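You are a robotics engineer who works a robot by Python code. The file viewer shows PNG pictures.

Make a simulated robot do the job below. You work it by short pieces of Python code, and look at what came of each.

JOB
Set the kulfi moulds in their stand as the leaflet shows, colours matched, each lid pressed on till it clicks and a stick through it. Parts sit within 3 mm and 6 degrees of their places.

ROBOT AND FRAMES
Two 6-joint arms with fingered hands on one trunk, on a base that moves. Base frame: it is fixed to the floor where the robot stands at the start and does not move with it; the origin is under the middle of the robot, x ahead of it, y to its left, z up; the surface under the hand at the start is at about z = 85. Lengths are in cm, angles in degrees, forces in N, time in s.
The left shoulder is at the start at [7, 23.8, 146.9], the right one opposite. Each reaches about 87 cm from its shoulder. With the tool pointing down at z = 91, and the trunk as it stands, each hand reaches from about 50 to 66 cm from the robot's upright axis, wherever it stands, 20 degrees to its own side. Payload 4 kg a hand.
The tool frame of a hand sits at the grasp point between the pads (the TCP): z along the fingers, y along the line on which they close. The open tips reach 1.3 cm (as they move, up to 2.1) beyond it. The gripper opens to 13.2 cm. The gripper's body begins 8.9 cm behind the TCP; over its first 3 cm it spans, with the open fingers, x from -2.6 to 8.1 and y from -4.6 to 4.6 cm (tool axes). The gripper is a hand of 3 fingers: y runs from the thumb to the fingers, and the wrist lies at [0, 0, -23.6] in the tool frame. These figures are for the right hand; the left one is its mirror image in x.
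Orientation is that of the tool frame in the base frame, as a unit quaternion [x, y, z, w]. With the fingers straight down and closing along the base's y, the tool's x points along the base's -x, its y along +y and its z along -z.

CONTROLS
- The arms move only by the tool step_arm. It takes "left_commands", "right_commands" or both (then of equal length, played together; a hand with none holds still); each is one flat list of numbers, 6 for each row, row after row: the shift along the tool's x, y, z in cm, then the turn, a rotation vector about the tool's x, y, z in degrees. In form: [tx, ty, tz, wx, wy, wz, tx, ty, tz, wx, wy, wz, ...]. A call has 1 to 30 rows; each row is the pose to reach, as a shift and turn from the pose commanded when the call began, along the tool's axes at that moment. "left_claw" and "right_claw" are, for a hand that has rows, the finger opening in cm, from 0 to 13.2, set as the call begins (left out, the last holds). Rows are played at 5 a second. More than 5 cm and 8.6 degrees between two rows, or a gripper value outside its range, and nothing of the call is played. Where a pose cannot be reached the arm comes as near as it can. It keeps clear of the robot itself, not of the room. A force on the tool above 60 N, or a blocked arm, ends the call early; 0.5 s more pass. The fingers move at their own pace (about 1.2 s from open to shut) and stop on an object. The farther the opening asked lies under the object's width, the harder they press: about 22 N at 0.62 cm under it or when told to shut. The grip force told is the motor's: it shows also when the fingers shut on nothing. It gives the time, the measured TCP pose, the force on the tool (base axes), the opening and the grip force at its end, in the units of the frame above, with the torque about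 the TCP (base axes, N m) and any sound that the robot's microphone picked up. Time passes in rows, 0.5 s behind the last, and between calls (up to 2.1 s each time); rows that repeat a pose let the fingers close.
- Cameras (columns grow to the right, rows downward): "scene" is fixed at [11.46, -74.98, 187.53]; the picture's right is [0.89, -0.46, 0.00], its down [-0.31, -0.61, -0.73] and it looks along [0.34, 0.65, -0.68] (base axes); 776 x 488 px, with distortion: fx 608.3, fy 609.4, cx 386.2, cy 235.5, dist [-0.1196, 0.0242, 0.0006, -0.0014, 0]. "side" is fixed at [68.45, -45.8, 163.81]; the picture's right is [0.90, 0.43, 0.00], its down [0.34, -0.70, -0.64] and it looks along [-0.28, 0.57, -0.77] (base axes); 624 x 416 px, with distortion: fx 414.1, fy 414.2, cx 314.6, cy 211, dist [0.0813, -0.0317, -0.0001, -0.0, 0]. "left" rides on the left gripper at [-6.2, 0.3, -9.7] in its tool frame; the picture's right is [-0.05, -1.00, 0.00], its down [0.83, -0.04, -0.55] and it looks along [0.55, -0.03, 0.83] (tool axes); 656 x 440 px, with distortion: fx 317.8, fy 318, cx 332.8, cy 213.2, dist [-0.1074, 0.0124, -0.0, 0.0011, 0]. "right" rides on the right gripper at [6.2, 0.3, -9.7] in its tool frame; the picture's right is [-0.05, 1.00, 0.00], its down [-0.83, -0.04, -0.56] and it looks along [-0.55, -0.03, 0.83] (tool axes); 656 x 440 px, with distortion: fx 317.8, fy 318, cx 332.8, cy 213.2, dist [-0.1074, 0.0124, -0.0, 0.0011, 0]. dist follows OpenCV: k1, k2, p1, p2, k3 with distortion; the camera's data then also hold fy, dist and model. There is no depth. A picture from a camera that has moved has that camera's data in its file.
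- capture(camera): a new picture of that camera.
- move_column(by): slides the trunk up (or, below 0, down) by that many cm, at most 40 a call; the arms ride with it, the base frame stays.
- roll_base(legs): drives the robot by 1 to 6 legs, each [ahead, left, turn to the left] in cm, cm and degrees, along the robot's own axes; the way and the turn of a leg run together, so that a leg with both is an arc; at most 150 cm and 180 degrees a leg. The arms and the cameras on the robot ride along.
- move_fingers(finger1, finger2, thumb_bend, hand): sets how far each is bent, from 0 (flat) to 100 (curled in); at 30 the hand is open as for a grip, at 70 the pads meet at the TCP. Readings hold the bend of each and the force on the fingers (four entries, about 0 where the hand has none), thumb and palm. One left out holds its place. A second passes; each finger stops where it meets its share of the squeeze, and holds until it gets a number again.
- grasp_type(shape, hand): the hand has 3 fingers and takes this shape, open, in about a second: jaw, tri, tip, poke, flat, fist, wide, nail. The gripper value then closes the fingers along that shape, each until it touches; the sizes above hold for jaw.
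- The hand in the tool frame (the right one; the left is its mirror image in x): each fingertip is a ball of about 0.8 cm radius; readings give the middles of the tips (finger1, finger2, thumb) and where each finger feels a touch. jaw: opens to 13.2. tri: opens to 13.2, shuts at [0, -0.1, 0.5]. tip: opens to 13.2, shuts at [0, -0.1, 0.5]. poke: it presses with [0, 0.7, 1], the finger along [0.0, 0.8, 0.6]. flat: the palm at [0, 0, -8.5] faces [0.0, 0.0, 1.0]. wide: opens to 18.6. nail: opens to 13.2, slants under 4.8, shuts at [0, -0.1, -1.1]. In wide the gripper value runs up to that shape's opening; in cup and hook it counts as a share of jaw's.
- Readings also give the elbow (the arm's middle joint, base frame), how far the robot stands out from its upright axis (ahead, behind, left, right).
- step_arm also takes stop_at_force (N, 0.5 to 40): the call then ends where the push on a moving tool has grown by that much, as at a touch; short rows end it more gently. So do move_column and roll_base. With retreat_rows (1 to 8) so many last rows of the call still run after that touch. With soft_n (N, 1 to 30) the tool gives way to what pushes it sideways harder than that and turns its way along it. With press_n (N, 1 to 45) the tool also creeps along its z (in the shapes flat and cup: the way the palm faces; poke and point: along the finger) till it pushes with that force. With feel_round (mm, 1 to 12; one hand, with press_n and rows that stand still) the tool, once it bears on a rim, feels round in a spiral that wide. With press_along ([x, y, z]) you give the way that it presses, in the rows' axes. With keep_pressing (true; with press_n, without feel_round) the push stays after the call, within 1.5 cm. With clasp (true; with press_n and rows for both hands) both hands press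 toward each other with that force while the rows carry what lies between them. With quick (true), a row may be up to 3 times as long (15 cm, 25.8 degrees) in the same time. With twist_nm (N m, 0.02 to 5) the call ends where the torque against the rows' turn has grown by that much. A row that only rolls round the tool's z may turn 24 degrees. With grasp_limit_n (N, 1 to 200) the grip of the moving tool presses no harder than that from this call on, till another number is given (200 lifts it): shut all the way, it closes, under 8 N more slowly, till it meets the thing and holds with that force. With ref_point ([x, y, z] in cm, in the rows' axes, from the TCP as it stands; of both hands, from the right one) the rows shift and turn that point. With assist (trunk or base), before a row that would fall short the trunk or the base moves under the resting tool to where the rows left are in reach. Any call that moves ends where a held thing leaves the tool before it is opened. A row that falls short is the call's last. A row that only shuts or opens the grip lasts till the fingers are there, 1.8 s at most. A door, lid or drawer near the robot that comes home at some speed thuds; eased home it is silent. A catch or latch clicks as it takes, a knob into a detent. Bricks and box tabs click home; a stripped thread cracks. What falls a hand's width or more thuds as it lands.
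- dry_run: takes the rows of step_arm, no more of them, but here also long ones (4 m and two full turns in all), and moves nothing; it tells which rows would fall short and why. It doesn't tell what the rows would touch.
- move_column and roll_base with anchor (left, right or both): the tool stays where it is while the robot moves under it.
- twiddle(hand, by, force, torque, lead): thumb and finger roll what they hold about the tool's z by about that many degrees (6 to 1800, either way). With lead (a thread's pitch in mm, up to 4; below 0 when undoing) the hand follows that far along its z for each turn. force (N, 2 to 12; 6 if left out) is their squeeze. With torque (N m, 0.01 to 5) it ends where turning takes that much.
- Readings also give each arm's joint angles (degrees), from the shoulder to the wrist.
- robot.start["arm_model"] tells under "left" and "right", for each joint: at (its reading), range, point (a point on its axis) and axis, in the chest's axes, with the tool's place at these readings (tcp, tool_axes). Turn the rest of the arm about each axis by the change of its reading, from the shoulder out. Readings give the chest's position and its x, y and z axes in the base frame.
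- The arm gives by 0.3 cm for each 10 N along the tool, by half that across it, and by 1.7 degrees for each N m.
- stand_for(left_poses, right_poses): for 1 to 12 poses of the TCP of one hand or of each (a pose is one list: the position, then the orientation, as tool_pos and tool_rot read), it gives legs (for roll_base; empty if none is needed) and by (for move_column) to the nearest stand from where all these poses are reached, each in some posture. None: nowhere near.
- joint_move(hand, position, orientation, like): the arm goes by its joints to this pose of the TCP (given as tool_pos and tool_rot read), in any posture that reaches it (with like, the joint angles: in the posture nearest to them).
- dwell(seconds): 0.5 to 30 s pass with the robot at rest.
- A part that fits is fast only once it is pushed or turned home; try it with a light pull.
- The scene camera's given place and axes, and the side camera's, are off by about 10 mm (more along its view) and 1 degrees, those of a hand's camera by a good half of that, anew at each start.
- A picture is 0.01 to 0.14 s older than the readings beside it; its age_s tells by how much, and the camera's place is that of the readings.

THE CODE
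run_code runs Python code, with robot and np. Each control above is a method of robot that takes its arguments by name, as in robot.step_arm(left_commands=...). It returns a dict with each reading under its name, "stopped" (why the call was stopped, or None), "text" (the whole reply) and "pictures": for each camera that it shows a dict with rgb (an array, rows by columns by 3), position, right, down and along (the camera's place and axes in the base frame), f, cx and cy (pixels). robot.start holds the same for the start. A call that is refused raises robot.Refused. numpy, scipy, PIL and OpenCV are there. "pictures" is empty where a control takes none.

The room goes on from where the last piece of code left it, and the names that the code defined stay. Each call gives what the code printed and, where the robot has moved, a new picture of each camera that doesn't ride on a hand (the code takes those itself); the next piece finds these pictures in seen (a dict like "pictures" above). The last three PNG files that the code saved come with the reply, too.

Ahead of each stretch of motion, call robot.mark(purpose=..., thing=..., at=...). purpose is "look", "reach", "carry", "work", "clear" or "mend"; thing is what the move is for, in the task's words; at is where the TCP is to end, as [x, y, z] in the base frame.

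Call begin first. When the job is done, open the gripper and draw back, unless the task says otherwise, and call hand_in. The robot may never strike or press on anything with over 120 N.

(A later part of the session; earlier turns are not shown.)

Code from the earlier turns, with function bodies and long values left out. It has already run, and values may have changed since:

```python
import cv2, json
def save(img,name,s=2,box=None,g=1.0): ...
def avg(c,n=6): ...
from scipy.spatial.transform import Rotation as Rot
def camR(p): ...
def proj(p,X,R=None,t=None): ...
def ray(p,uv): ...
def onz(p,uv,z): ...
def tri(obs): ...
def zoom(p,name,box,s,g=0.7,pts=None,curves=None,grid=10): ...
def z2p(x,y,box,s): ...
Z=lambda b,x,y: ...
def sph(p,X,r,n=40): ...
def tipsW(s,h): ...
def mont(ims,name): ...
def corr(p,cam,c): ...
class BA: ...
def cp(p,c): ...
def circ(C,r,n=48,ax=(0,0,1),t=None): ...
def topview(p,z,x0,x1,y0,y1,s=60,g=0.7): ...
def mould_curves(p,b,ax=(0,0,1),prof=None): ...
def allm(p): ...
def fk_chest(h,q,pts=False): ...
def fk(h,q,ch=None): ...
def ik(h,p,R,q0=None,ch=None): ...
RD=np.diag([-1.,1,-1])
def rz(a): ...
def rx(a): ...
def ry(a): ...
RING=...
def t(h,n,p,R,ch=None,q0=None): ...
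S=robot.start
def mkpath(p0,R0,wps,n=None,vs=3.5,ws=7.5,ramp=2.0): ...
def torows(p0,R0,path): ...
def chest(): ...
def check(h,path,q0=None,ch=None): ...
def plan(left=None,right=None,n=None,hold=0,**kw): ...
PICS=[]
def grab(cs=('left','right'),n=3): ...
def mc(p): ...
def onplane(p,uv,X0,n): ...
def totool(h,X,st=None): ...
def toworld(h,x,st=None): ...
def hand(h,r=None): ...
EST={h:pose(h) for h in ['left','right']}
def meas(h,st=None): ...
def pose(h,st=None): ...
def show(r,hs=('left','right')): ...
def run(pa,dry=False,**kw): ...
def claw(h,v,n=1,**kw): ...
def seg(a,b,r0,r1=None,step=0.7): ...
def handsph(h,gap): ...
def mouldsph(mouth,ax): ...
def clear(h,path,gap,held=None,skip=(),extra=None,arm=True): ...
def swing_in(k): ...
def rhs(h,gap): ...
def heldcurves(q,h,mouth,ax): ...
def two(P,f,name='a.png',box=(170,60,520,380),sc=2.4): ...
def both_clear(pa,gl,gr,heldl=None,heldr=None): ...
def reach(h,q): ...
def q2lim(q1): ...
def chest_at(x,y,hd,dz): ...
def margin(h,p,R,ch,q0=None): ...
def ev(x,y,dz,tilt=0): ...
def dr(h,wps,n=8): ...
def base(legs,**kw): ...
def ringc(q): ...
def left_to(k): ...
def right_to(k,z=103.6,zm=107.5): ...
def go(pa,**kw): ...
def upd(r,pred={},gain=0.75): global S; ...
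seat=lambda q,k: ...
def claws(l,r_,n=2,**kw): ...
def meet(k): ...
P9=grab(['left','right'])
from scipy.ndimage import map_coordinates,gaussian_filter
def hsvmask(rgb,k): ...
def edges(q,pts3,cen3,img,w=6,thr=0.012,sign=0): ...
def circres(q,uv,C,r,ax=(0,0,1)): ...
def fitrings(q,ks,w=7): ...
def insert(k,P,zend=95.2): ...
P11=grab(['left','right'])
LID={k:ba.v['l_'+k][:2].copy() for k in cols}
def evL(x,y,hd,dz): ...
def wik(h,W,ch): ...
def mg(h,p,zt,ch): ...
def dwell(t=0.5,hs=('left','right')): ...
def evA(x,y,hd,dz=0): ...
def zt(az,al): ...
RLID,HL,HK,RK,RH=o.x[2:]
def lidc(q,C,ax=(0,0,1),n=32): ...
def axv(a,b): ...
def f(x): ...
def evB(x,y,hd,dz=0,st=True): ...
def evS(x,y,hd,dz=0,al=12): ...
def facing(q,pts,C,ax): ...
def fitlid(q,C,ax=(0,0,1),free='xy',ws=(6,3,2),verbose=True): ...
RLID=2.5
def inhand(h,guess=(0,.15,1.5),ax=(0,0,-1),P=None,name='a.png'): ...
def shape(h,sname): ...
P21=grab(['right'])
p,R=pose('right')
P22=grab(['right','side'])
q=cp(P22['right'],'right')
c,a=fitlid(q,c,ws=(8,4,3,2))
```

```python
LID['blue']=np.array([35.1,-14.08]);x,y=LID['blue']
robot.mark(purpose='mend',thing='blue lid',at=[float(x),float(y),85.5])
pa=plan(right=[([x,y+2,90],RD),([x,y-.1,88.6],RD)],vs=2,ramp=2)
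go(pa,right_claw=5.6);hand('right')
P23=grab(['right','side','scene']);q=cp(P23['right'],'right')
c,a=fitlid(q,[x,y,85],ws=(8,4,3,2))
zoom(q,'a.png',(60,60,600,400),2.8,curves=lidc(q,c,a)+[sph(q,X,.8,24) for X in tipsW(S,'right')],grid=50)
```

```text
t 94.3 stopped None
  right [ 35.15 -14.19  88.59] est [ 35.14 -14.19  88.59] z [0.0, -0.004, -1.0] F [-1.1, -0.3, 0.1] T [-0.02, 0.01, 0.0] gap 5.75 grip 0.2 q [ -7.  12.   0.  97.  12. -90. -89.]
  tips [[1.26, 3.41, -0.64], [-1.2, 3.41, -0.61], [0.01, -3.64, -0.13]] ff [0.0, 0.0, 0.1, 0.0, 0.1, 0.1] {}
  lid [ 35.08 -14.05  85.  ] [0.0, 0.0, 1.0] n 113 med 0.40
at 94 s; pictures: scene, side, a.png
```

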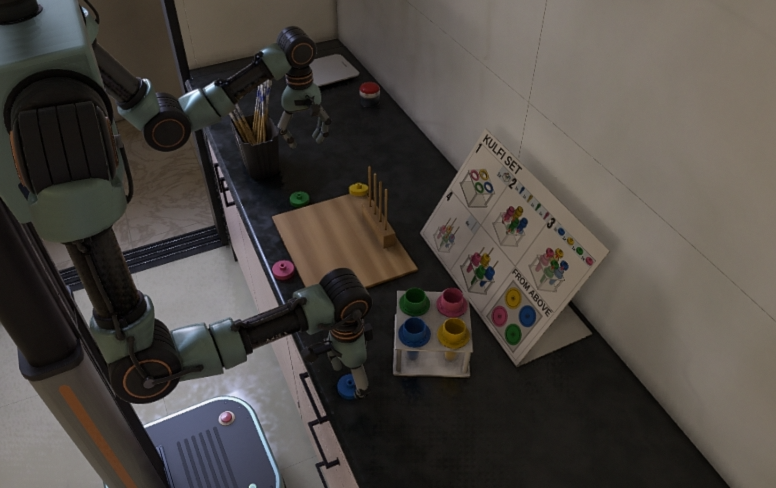

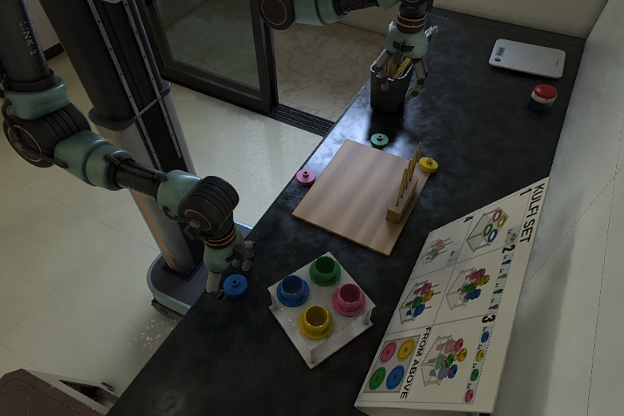

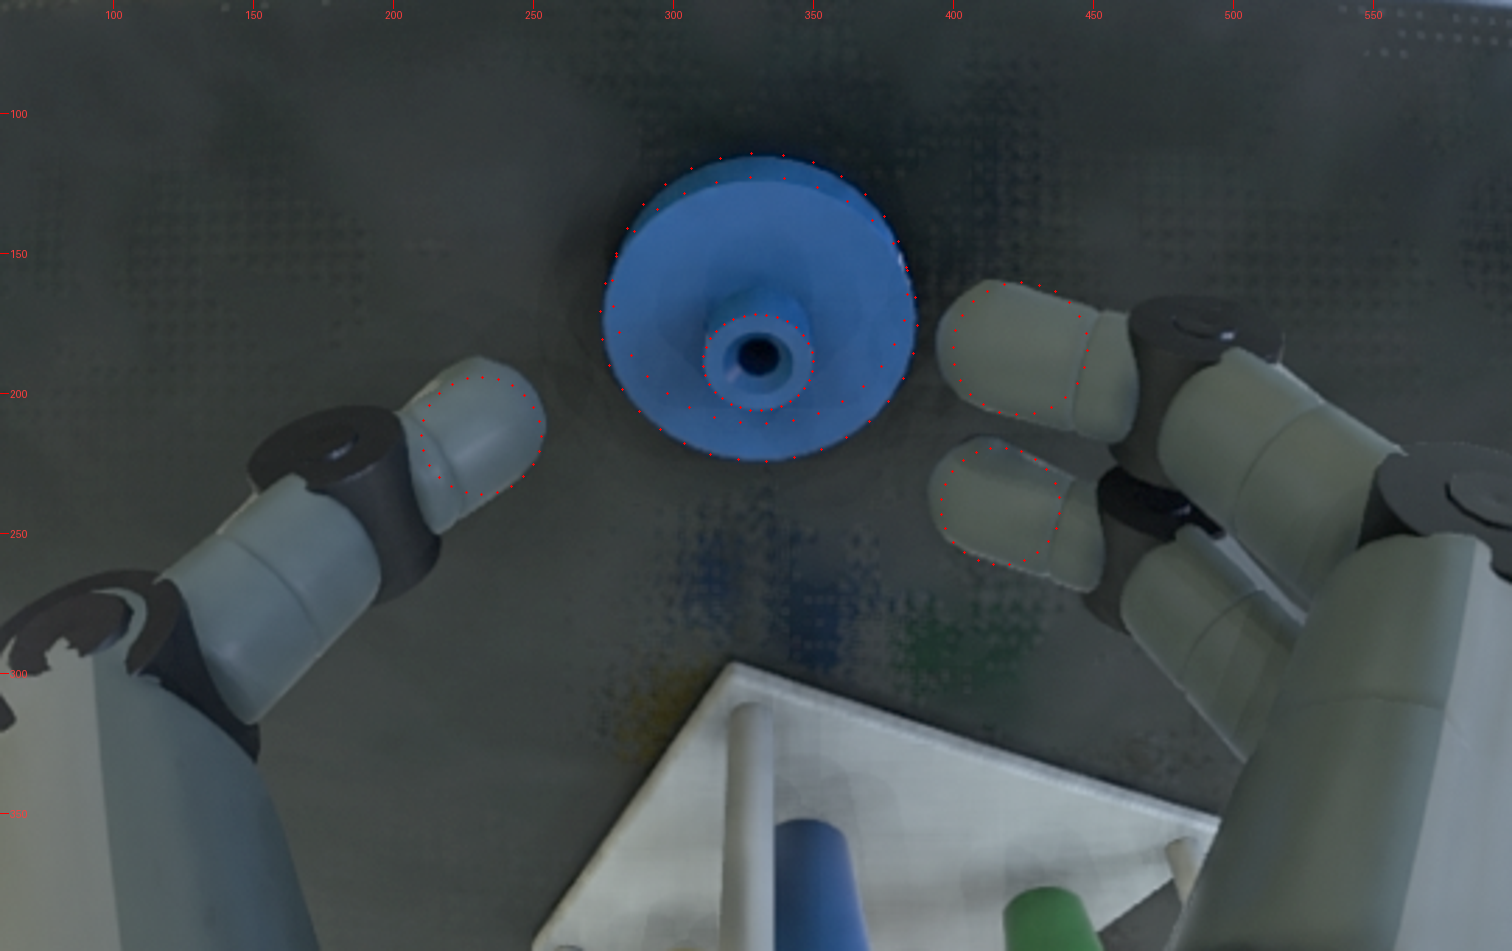

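```python
dwell(.5,['right']);hand('right');print(S['right_bend'])
P24=grab(['right','side','scene'],6);q=cp(P24['right'],'right')
p,R=meas('right')
for nm,uv,xo in [('dip',(490,173),2.05),('pip',(590,238),2.1),('th dip',(174,217),.9),('th pip',(85,283),.9)]:
    print(nm,totool('right',onplane(q,uv,p+R[:,0]*xo,R[:,0])))
zoom(q,'a.png',(120,130,540,300),3.7,g=.5,curves=[sph(q,X,.8,24) for X in tipsW(S,'right')],grid=20)
```

```text
t 94.8 stopped None
  right [ 35.13 -14.23  88.58] est [ 35.13 -14.22  88.58] z [0.0, -0.004, -1.0] F [-0.4, 0.9, -0.6] T [-0.01, -0.02, 0.02] gap 5.49 grip 0.0 q [ -7.  13.   0.  97.  12. -90. -89.]
  extra {'left_mean force': [0.39, -0.1, 0.24], 'right_mean force': [-0.03, 0.35, -0.09]}
  tips [[1.2, 3.49, -0.43], [-1.17, 3.51, -0.56], [0.01, -3.65, -0.69]] ff [0.1, 0.0, 0.0, 0.0, 0.1, 0.0] {}
[55.0, 56.0, 42.0]
dip [[ 2.06  5.06 -1.75]]
pip [[ 2.11  6.   -5.08]]
th dip [[ 0.9  -5.12 -1.64]]
th pip [[ 0.9  -6.45 -4.69]]
at 95 s; pictures: scene, side, a.png
```

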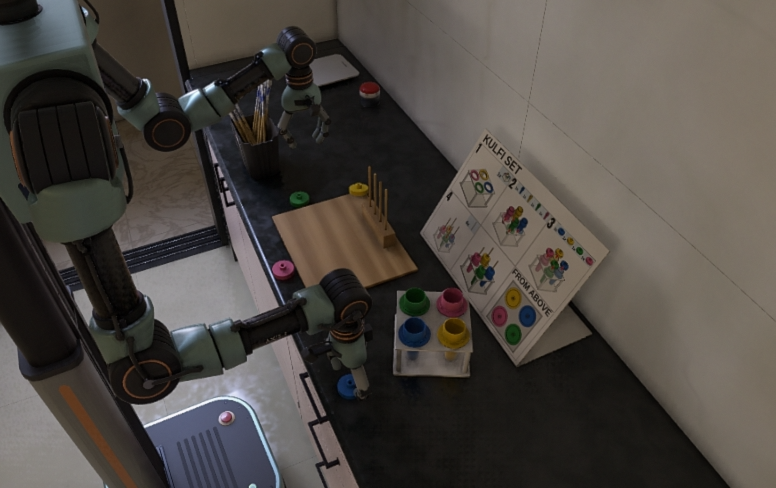

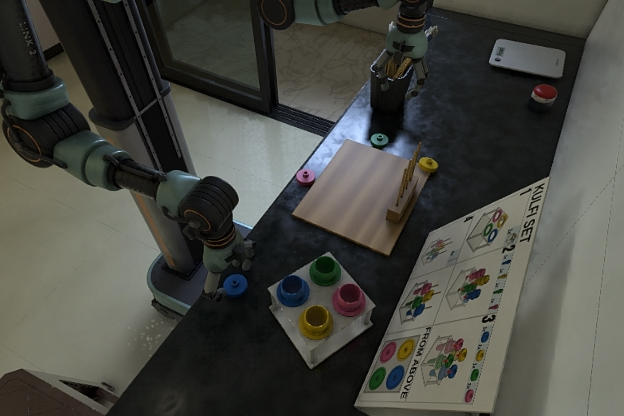

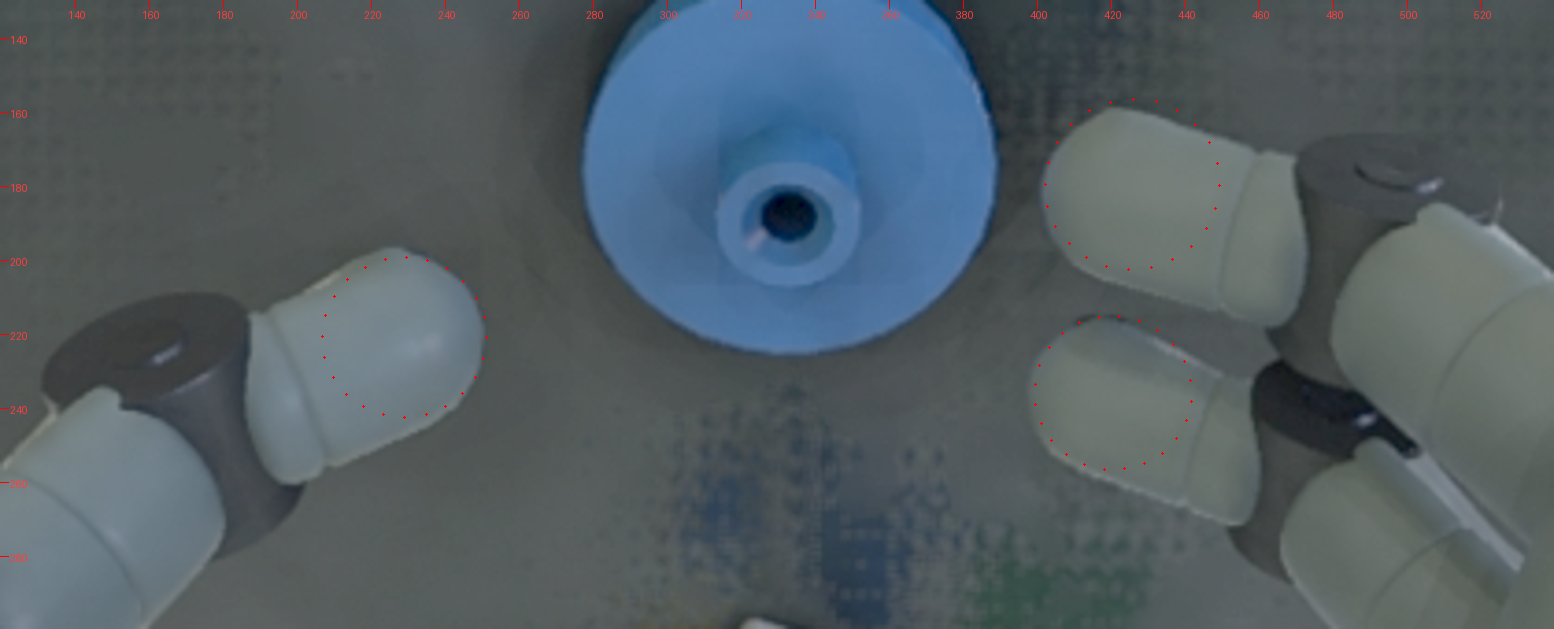

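```python
c,a=fitlid(q,c,free='xyz');c,a=fitlid(q,[c[0],c[1],85.0]);EST['right']=meas('right')
go(plan(right=[([c[0],c[1]-.05,87.3],RD),([c[0],c[1]-.05,84.7],RD)],vs=.5,ramp=1),stop_at_force=2.5,right_claw=5.25);hand('right')
P25=grab(['right']);q=cp(P25['right'],'right');c,a=fitlid(q,c,free='all');print(totool('right',c))
zoom(q,'a.png',(170,60,500,320),4,g=.5,curves=lidc(q,c,a),grid=50)
```

```text
lid [ 35.28 -14.05  84.93] [0.0, 0.0, 1.0] n 138 med 0.14
  lid [ 35.25 -14.05  85.  ] [0.0, 0.0, 1.0] n 137 med 0.29
t 97.2 stopped stopped in row 9 (right hand): the force on the tool changed by as much as was asked; the commanded pose now lies on the row's line, as far along as the tool got
  right [ 35.21 -14.14  85.15] est [ 35.21 -14.14  85.15] z [0.0, 0.004, -1.0] F [0.3, -0.2, 1.9] T [-0.07, -0.02, -0.01] gap 5.22 grip 0.1 q [ -6.  11.   0.  90.  11. -84. -90.]
  extra {'stopped in row 9 (right hand)': "the force on the tool changed by as much as was asked; the commanded pose now lies on the row's line, as far along as the tool got"}
  tips [[1.26, 3.44, -0.81], [-1.17, 3.36, -0.82], [-0.06, -3.7, -0.87]] ff [0.0, 0.0, 0.0, 0.0, 1.3, 0.0] {'right_touch': [None, None, [-0.03, -3.19, 0.11]]}
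  lid [ 35.17 -14.03  84.81] [-0.01, -0.003, 1.0] n 144 med 0.16
[0.04 0.11 0.34]
at 97 s; pictures: scene, side, a.png
```

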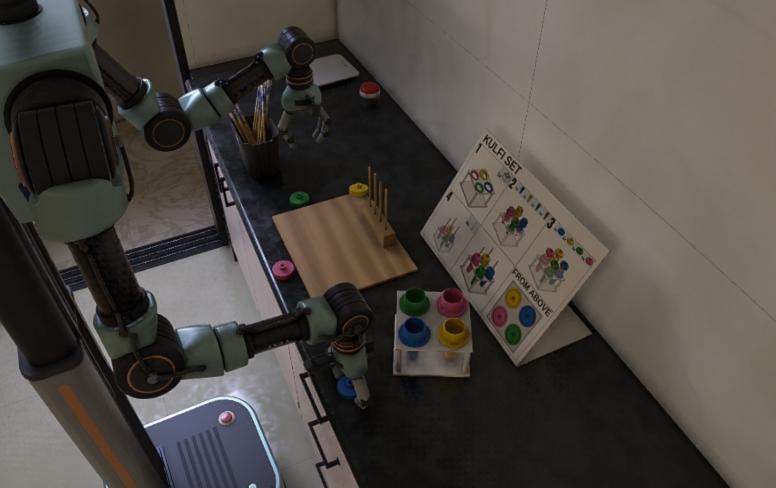

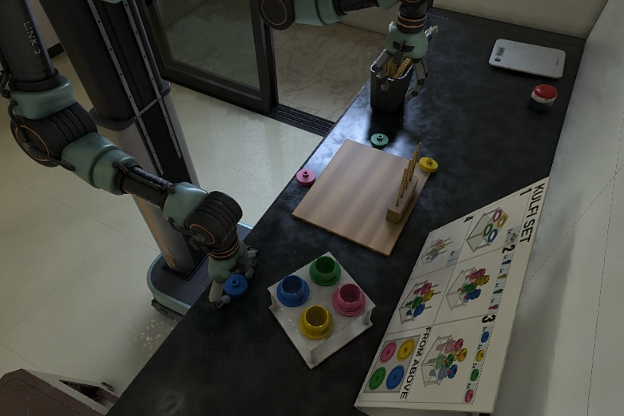

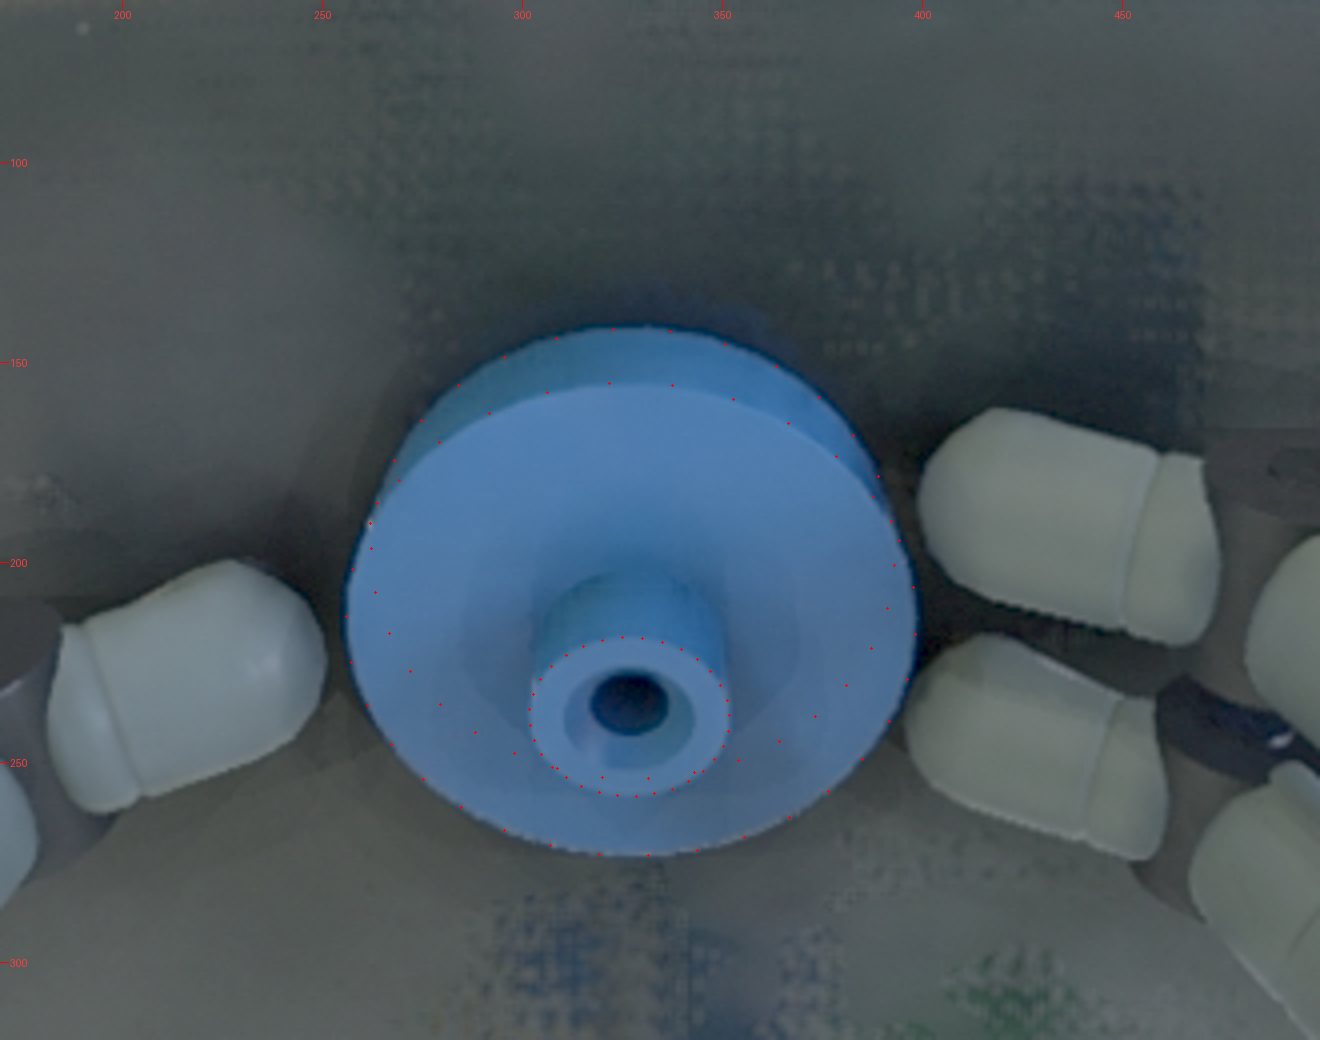

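```python
EST['right']=meas('right');p,R=pose('right')
run({'right':[(p+[0,.05,-dz],R) for dz in(.1,.2,.28,.33,.33,.33,.33,.33)]},right_claw=0,grasp_limit_n=6);hand('right')
ct,at,P26=inhand('right',(0,.1,.1))
```

```text
t 98.9 stopped None
  right [ 35.19 -14.08  84.93] est [ 35.2  -14.08  84.9 ] z [0.002, 0.008, -1.0] F [0.0, 0.6, -0.1] T [0.0, 0.01, -0.02] gap 4.42 grip 6.2 q [ -6.  11.   0.  89.  11. -83. -90.]
  extra {'left_mean force': [0.16, 0.09, -0.06], 'right_mean force': [0.0, -0.09, 0.7]}
  tips [[1.21, 2.75, -1.06], [-1.22, 2.75, -1.14], [0.03, -3.2, -1.26]] ff [1.9, 1.8, 0.1, 0.0, 3.4, 0.0] {'right_touch': [[0.9, 2.2, -1.03], [-0.93, 2.09, -1.02], [-0.13, -2.49, -1.11]]}
  lid in tool [-0.06 -0.05 -0.03] [0.122, 0.064, -0.991] world [ 35.25 -14.13  84.96] [-0.123, 0.056, 0.991]
at 99 s; pictures: scene, side, a.png
```

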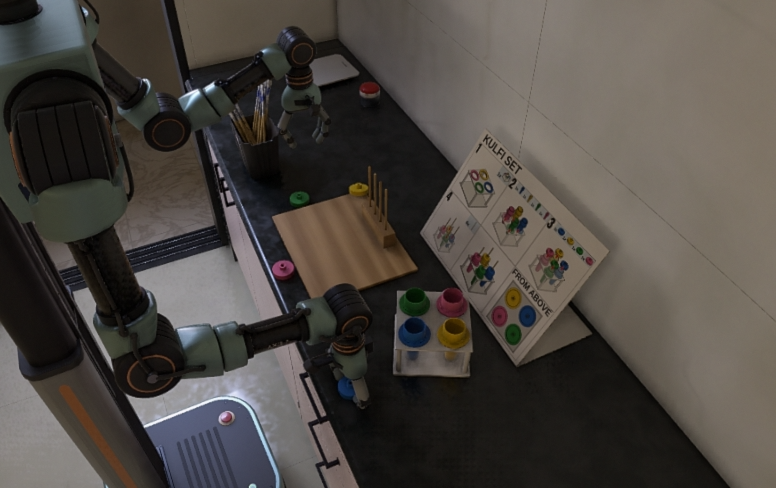

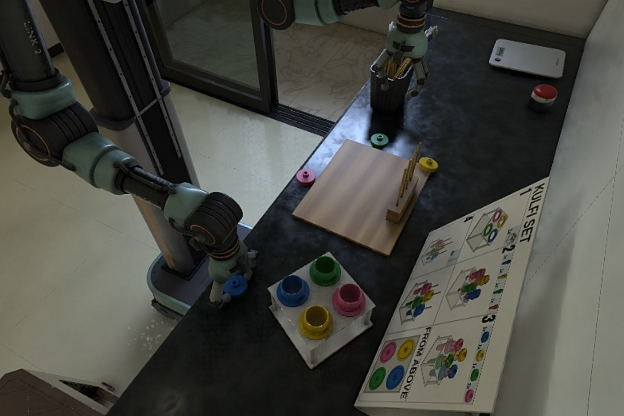

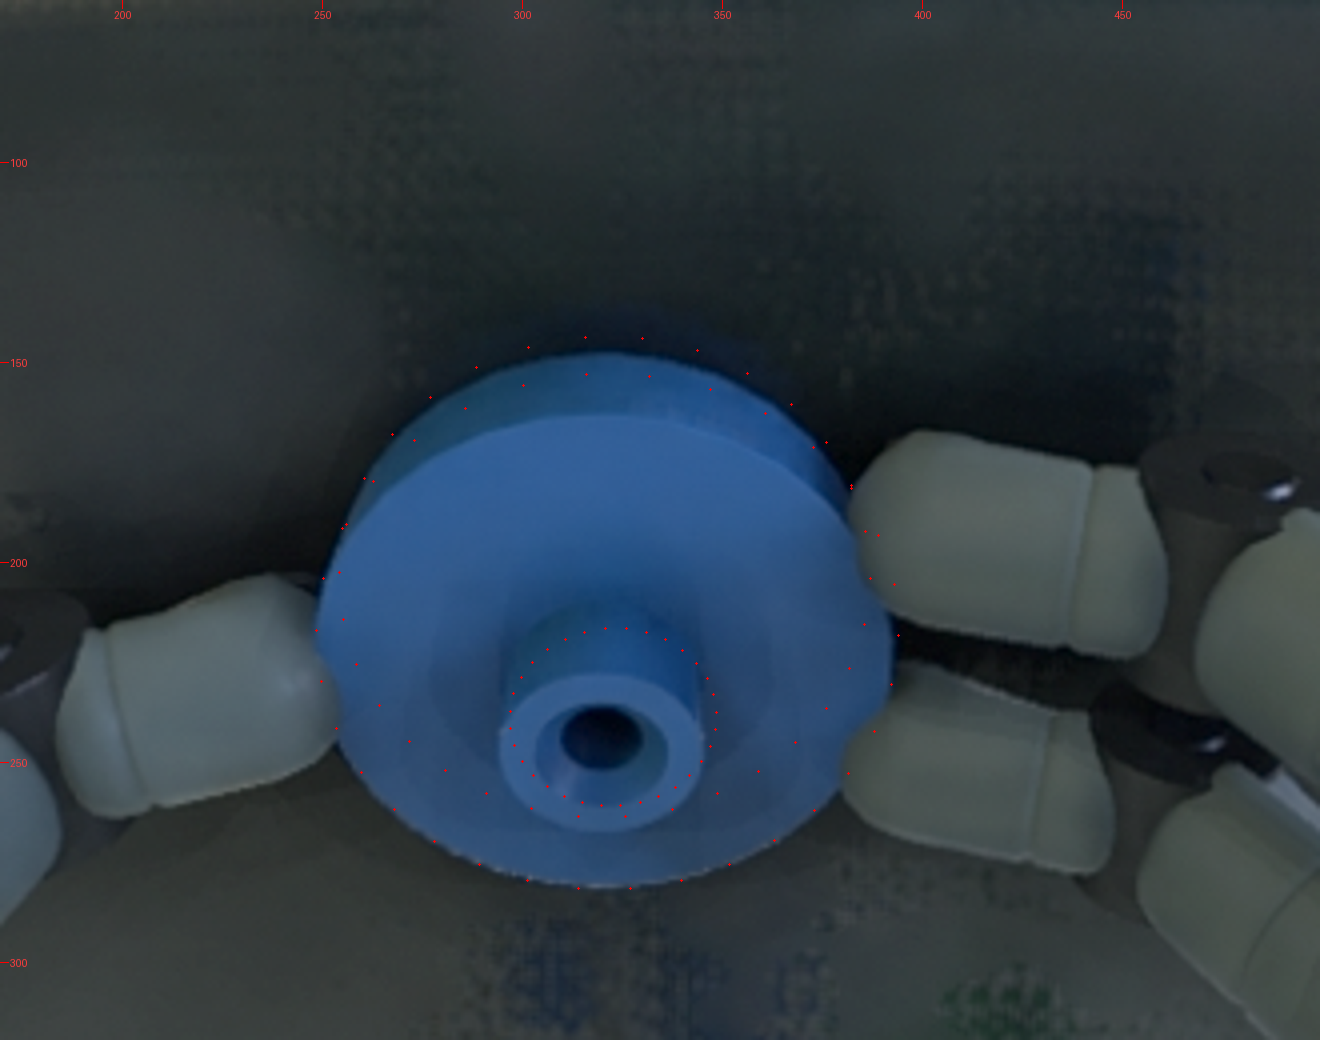

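```python
def fitlid2(q,C,ax,free='all'):
    best=None;img=gaussian_filter((q['rgb']/255.)**.6,(.6,.6,0))
    gm=np.sqrt(sum(cv2.Sobel(img[...,i],cv2.CV_64F,1,0)**2+cv2.Sobel(img[...,i],cv2.CV_64F,0,1)**2 for i in range(3)));gm=gaussian_filter(np.minimum(gm,.25),1.0)
    ax=np.array(ax,float);C=np.array(C,float)
    base_=np.vstack([circ(ax*HL,RLID,48,ax),circ(ax*HK,RK,24,ax)])
    g=np.arange(-.7,.71,.07)
    D=np.array([[a,b,c_] for a in g for b in g for c_ in np.arange(-.6,.61,.1)])
    uv=proj(q,(base_[None]+(C+D)[:,None]).reshape(-1,3));sc=map_coordinates(gm,[uv[:,1],uv[:,0]],order=1).reshape(len(D),-1).mean(1)
    C=C+D[sc.argmax()]
    c,a=fitlid(q,C,ax,free='xyz',ws=(3,2),verbose=False)
    return fitlid(q,c,a,free=free,ws=(4,3,2)) 
def inhand(h,guess=(0,0,.1),ax=(0,0,-1),P=None,name='a.png'):
    P=P or grab([h]);q=cp(P[h],h);p,R=meas(h)
    c,a=fitlid2(q,p+R@np.array(guess,float),R@np.array(ax,float))
    ct,at=(c-p)@R,a@R;print('  lid in tool',ct,at.round(3).tolist())
    if name:zoom(q,name,(170,60,500,320),4,curves=lidc(q,c,a),grid=50)
    return ct,at,P
ct,at,_=inhand('right',P=P26)
p,R=pose('right')
run({'right':[(p+[0,0,-.2],rx(1.8)@RD)]*3});hand('right')
ct,at,P27=inhand('right')
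```

```text
lid [ 35.31 -14.14  85.  ] [-0.01, 0.012, 1.0] n 138 med 0.18
  lid in tool [-0.12 -0.06 -0.07] [0.008, 0.02, -1.0]
t 99.6 stopped None
  right [ 35.21 -14.1   84.73] est [ 35.21 -14.1   84.72] z [0.0, 0.026, -1.0] F [-1.2, 1.5, 3.1] T [-0.05, -0.01, 0.0] gap 4.1 grip 5.8 q [ -6.  12.   0.  88.  13. -83. -90.]
  extra {'left_mean force': [0.04, -0.01, 0.21], 'right_mean force': [-0.48, 0.61, 3.18]}
  tips [[1.21, 2.75, -1.06], [-1.22, 2.75, -1.14], [0.03, -3.2, -1.26]] ff [2.3, 2.0, 0.0, 0.1, 6.5, 0.0] {'right_touch': [[0.93, 2.2, -1.08], [-0.95, 2.03, -1.09], [-0.11, -2.73, -0.91]]}
  lid [ 35.32 -14.26  85.02] [-0.008, -0.003, 1.0] n 134 med 0.21
  lid in tool [-0.11 -0.15 -0.29] [0.008, 0.023, -1.0]
at 100 s; pictures: scene, side, a.png
```

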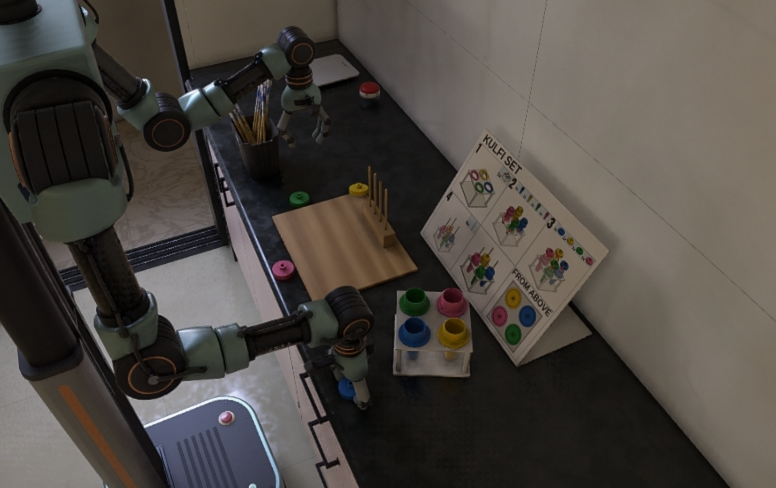

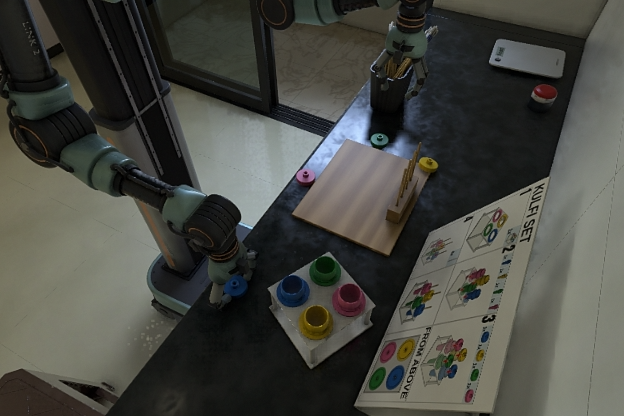

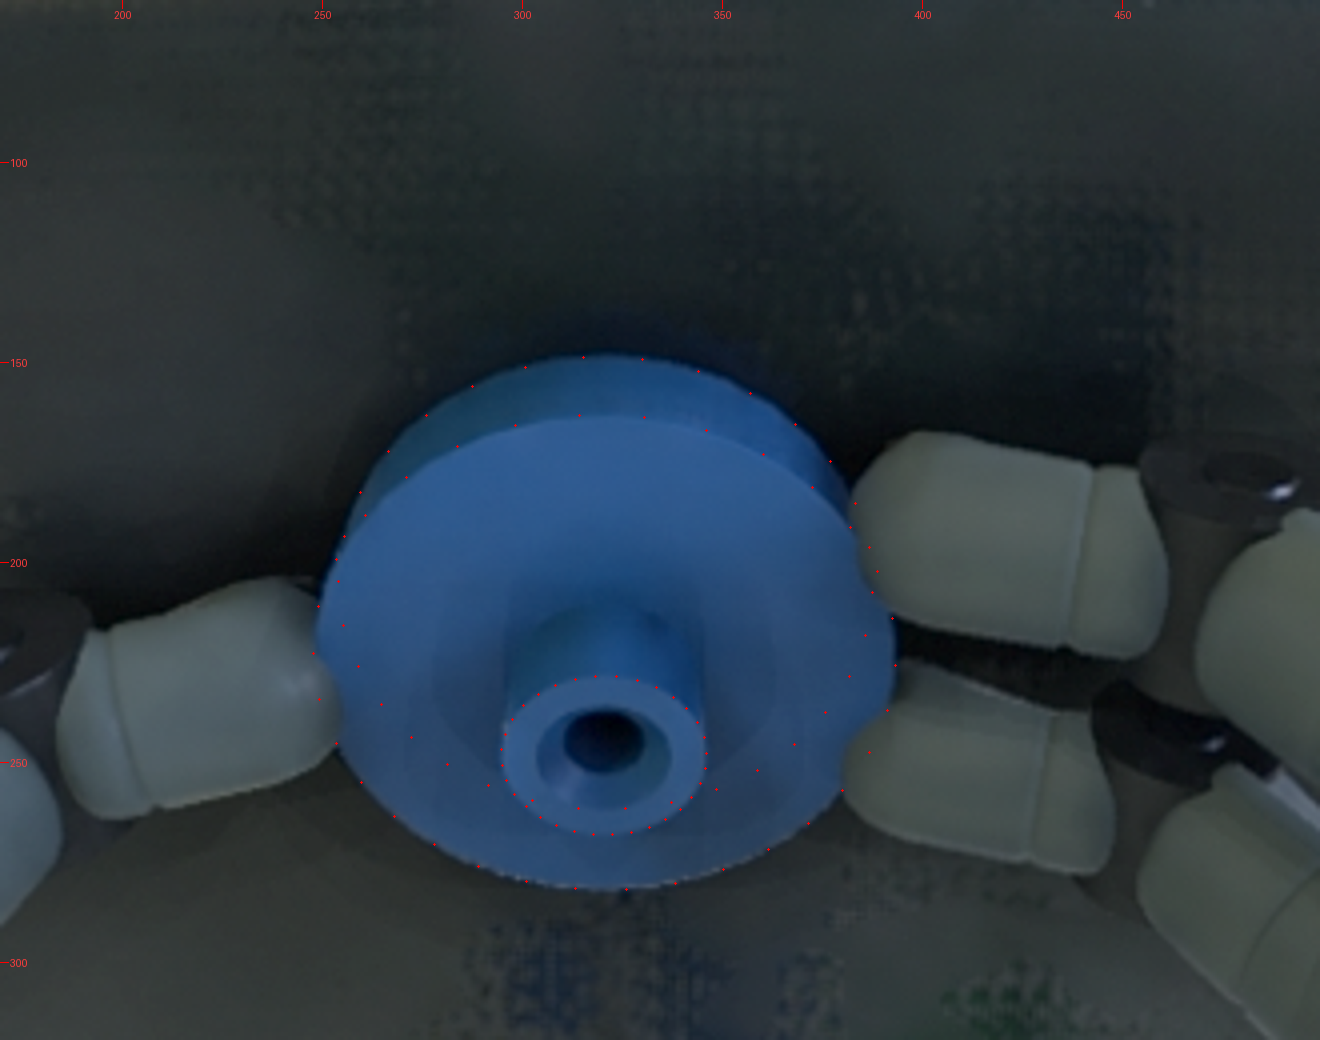

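```python
r=robot.capture(camera='right');print([k for k in r if k!='text'][:8],r.get('right_tool_pos'),S['right_tool_pos'],r['pictures']['right']['position'],P27['right']['position'],P26['right']['position'])
MOUNT={}
for h in['left','right']:
    pp,RR=meas(h,robot.start);pic=robot.start['pictures'][h];MOUNT[h]=((pic['position']-pp)@RR,RR.T@camR(pic));print(MOUNT[h][0])
def toolof(pic,h):
    R=camR(pic)@MOUNT[h][1].T;return pic['position']-R@MOUNT[h][0],R
print(toolof(P27['right'],'right')[0],toolof(P26['right'],'right')[0],toolof(P25['right'],'right')[0],toolof(P9['right'],'right')[0],P9['S']['right_tool_pos'],toolof(P11['right'],'right')[0],P11['S']['right_tool_pos'])
def inhand(h,guess=(0,0,0),ax=(0,0,-1),P=None,name='a.png'):
    P=P or grab([h]);q=cp(P[h],h);p,R=toolof(P[h],h)
    c,a=fitlid2(q,p+R@np.array(guess,float),R@np.array(ax,float))
    ct,at=(c-p)@R,a@R;print('  lid in tool',ct,at.round(3).tolist())
    if name:zoom(q,name,(170,60,500,320),4,curves=lidc(q,c,a),grid=50)
    return ct,at,P
inhand('right',P=P26);inhand('right',P=P27)
robot.mark(purpose='carry',thing='blue lid',at=[*map(float,RING['blue']),95.3])
p,R=pose('right')
r=go({'right':[(p+[0,0,dz],R) for dz in(.4,.9,1.3)]});hand('right')
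ct,at,P28=inhand('right')
```

```text
['stopped', 'taken', 'pictures'] None [35.21, -14.1, 84.73] [ 29.05 -14.04  94.56] [ 29.05 -14.04  94.56] [ 29.02 -13.72  94.57]
[-6.27  0.33 -9.75]
[ 6.1   0.31 -9.64]
[ 35.14 -14.14  84.91] [ 35.12 -14.01  84.93] [ 35.08 -14.15  85.06] [ 55.21 -17.64 103.66] [55.44, -17.58, 103.56] [ 45.48   0.34 109.98] [45.56, 0.71, 109.89]
  lid [ 35.31 -14.15  85.  ] [-0.01, 0.012, 1.0] n 138 med 0.18
  lid in tool [-0.19 -0.13 -0.07] [0.01, 0.019, -1.0]
  lid [ 35.32 -14.26  85.02] [-0.008, -0.003, 1.0] n 134 med 0.21
  lid in tool [-0.19 -0.12 -0.11] [0.009, 0.023, -1.0]
t 100.5 stopped None
  right [ 35.22 -14.12  85.92] est [ 35.22 -14.11  85.95] z [0.0, 0.026, -1.0] F [0.8, -0.1, 0.4] T [0.01, 0.01, -0.03] gap 4.28 grip 5.8 q [ -6.  12.   0.  91.  14. -85. -90.]
  tips [[1.2, 2.74, -1.05], [-1.25, 2.69, -1.11], [-0.04, -3.22, -1.1]] ff [2.8, 2.9, 0.0, 0.0, 5.8, 0.0] {'right_touch': [[0.97, 2.12, -0.97], [-0.87, 2.05, -0.88], [-0.08, -2.6, -1.11]]}
  lid [ 35.34 -14.27  86.1 ] [0.039, -0.015, 0.999] n 134 med 0.23
  lid in tool [-0.14 -0.2  -0.  ] [-0.039, 0.012, -0.999]
at 101 s; pictures: scene, side, a.png
```

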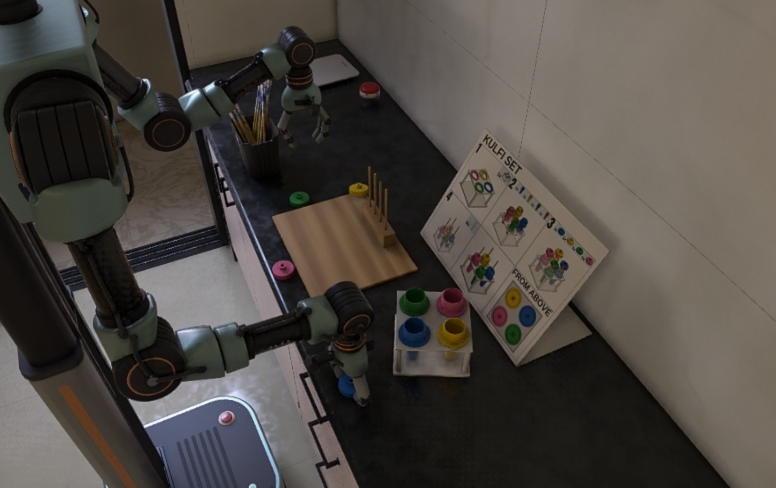

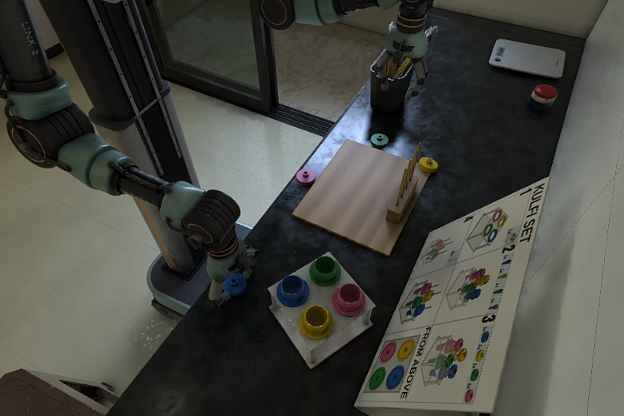

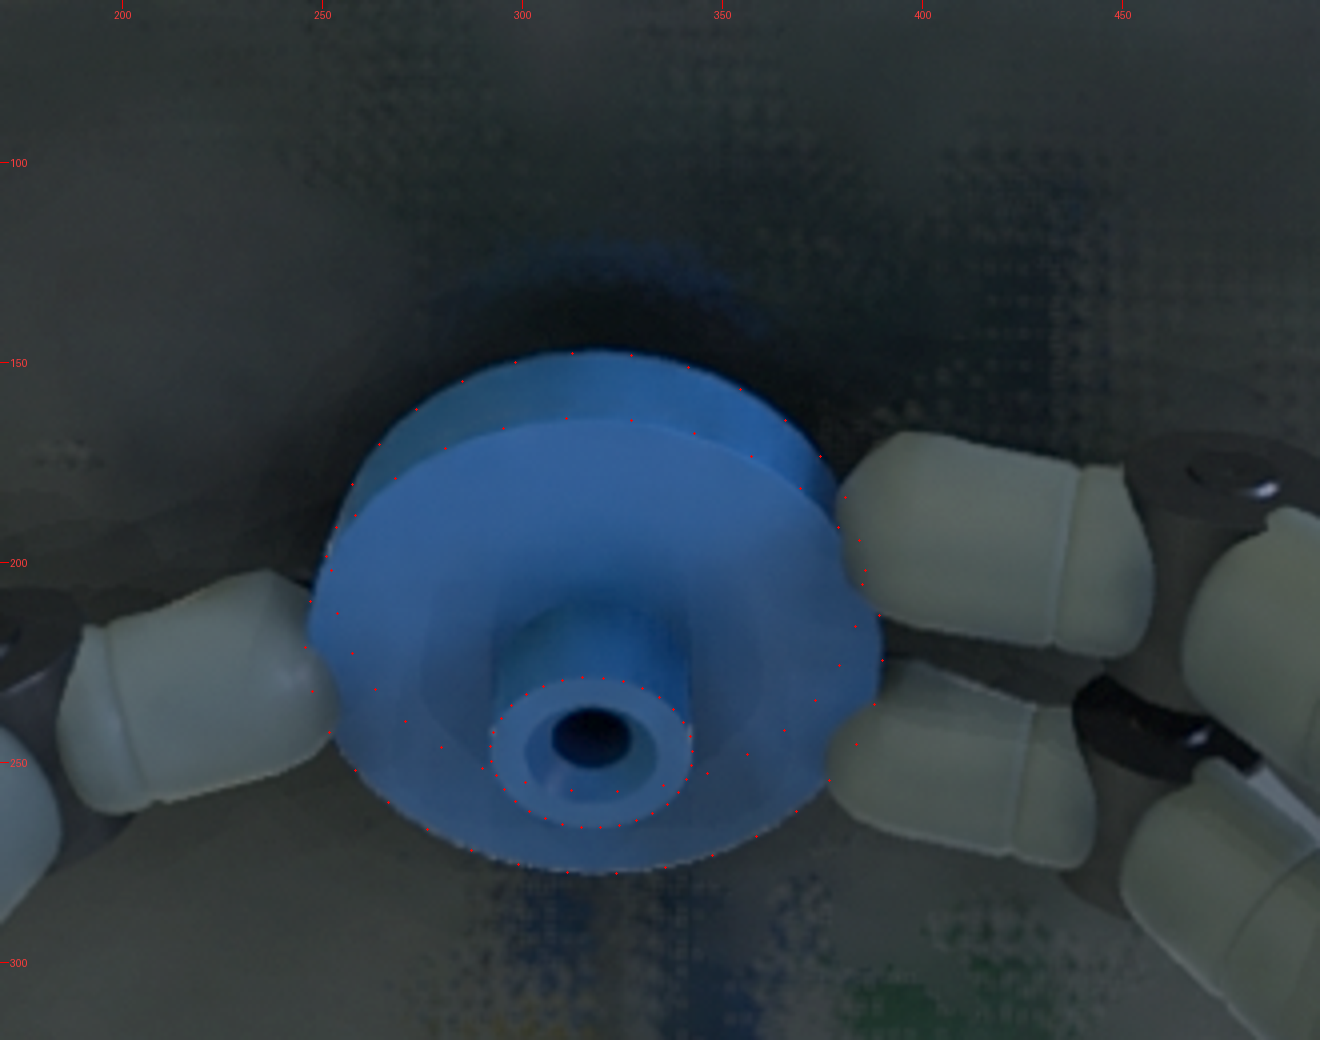

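```python
for h in['left','right']:
    ts=[];Rs=[]
    for P in PICS:
        if h in P:
            pp,RR=meas(h,P['S']);ts.append((P[h]['position']-pp)@RR);Rs.append(RR.T@camR(P[h]))
    Rm=Rot.from_matrix(np.array(Rs)).mean()
    print(h,len(ts),np.mean(ts,0),np.std(ts,0),np.degrees(np.std((Rm.inv()*Rot.from_matrix(np.array(Rs))).as_rotvec(),0)),Rm.as_matrix().T.round(3).tolist())
    MOUNT[h]=(np.array([6.2 if h=='right' else -6.2,.3,-9.7]),Rm.as_matrix())
ct,at,_=inhand('right',P=P28)
dwell(2,['right']);hand('right')
ct,at,P29=inhand('right')
```

```text
left 12 [-6.17  0.36 -9.78] [0.08 0.06 0.11] [0.07 0.09 0.09] [[-0.052, -0.999, -0.0], [0.831, -0.043, -0.555], [0.554, -0.029, 0.832]]
right 27 [ 6.21  0.3  -9.75] [0.1  0.09 0.11] [0.09 0.09 0.09] [[-0.052, 0.999, -0.0], [-0.831, -0.043, -0.555], [-0.555, -0.029, 0.832]]
  lid [ 35.34 -14.27  86.1 ] [0.039, -0.015, 0.999] n 134 med 0.23
  lid in tool [-0.04 -0.22 -0.06] [-0.039, 0.012, -0.999]
t 102.5 stopped None
  right [ 35.26 -14.12  85.9 ] est [ 35.25 -14.12  85.91] z [0.0, 0.026, -1.0] F [-0.1, -0.1, 0.1] T [-0.01, 0.05, -0.04] gap 4.28 grip 6.1 q [ -6.  12.   0.  91.  14. -85. -90.]
  extra {'left_mean force': [0.03, 0.06, 0.28], 'right_mean force': [0.05, -0.05, 0.04]}
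  tips [[1.2, 2.74, -1.05], [-1.2, 2.61, -0.99], [-0.04, -3.22, -1.1]] ff [2.9, 3.0, 0.0, 0.0, 5.7, 0.0] {'right_touch': [[0.84, 2.13, -0.99], [-0.9, 2.02, -0.95], [-0.14, -2.6, -1.07]]}
  lid [ 35.38 -14.28  86.08] [0.039, -0.015, 0.999] n 132 med 0.23
  lid in tool [-0.04 -0.22 -0.06] [-0.039, 0.013, -0.999]
at 103 s; pictures: scene, side, a.png
```

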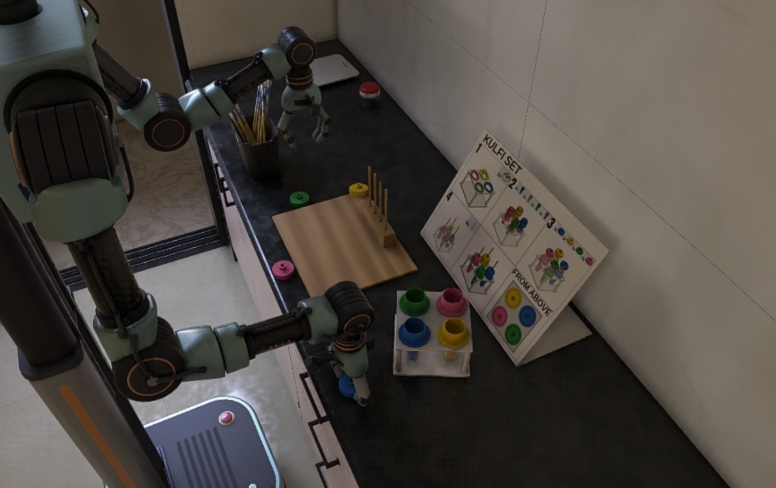

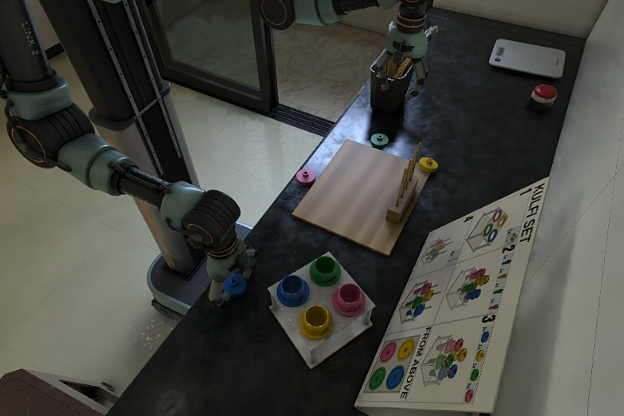

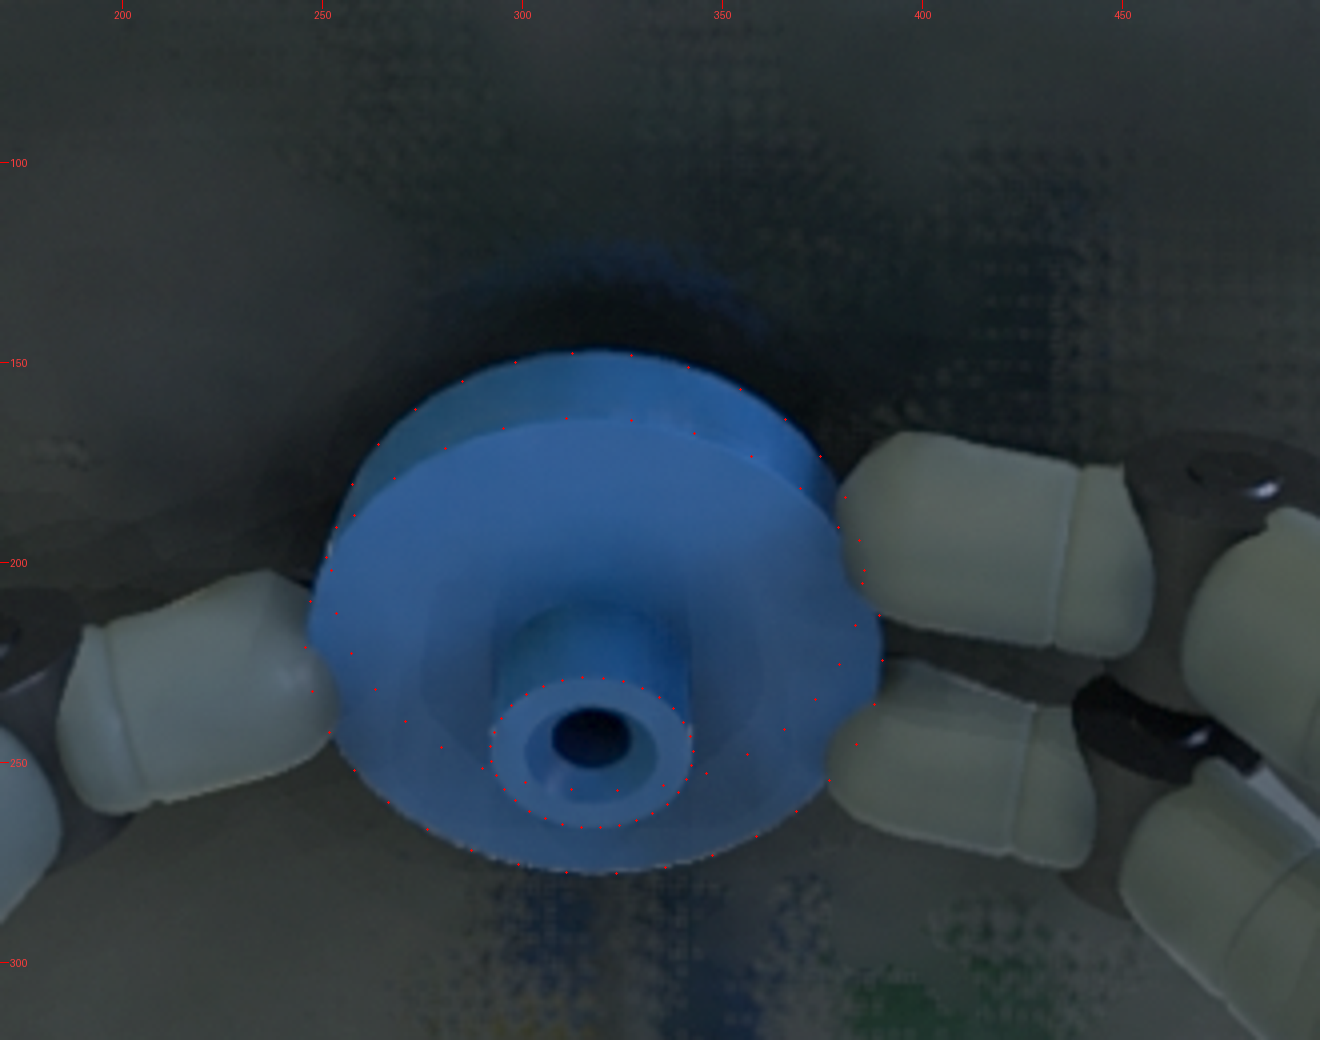

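```python
def level(at,yawR):
    # tool rotation nearest to yawR for which tool-frame axis 'at' points straight up
    a=yawR@at;v=np.cross(a,[0,0,1]);n=np.linalg.norm(v)
    return Rot.from_rotvec(v/n*np.arcsin(n)).as_matrix()@yawR if n>1e-9 else yawR
at_b=at+np.array([-.006,0,0]);at_b/=np.linalg.norm(at_b)
Rt=level(at_b,rz(15.7)@RD);tgt=np.array([*RING['blue'],98.8])-Rt@ct
p,R=pose('right')
pa=plan(right=[(p+[1,0,6],R),([41,-14,97.6],level(at_b,rz(8)@RD)),([45.5,-13.8,99.2],Rt),(tgt,Rt)],vs=2.5)
def lidsph(c,ax):
    c=np.array(c,float);ax=np.array(ax,float)
    return np.vstack([np.c_[circ(c+ax*.6,1.9,16,ax),np.full(16,.65)],[[*(c+ax*1.4),.85]]])
clear('right',pa['right'],5.5,lidsph(ct,at));r=go(pa);hand('right')
ct,at,P30=inhand('right')
q=cp(P30['right'],'right')
zoom(q,'a.png',(170,40,500,320),4,curves=seat(q,'blue')+ringc(q),grid=50)
```

```text
clear right zmin 84.8 {'pblue': (np.float64(1.6), 10, [0.0, -4.0, 1.0]), 'pgreen': (np.float64(2.4), 10, [-1.0, 4.0, 1.0])}
t 105.2 stopped None
  right [ 48.91 -13.5   98.84] est [ 48.91 -13.51  98.81] z [0.037, 0.025, -0.999] F [0.0, -0.7, 0.5] T [-0.02, -0.02, 0.0] gap 4.31 grip 5.6 q [  17.   10.    0.   87.   12. -102. -106.]
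  tips [[1.26, 2.56, -1.09], [-1.15, 2.55, -1.11], [-0.04, -3.33, -1.12]] ff [2.8, 3.3, 0.0, 0.1, 6.1, 0.1] {'right_touch': [[0.88, 2.15, -0.95], [-0.87, 1.98, -0.96], [-0.15, -2.55, -1.01]]}
  lid [ 48.89 -13.68  98.9 ] [-0.013, -0.014, 1.0] n 130 med 0.21
  lid in tool [-0.06 -0.24 -0.02] [-0.028, 0.004, -1.0]
at 105 s; pictures: scene, side, a.png
```

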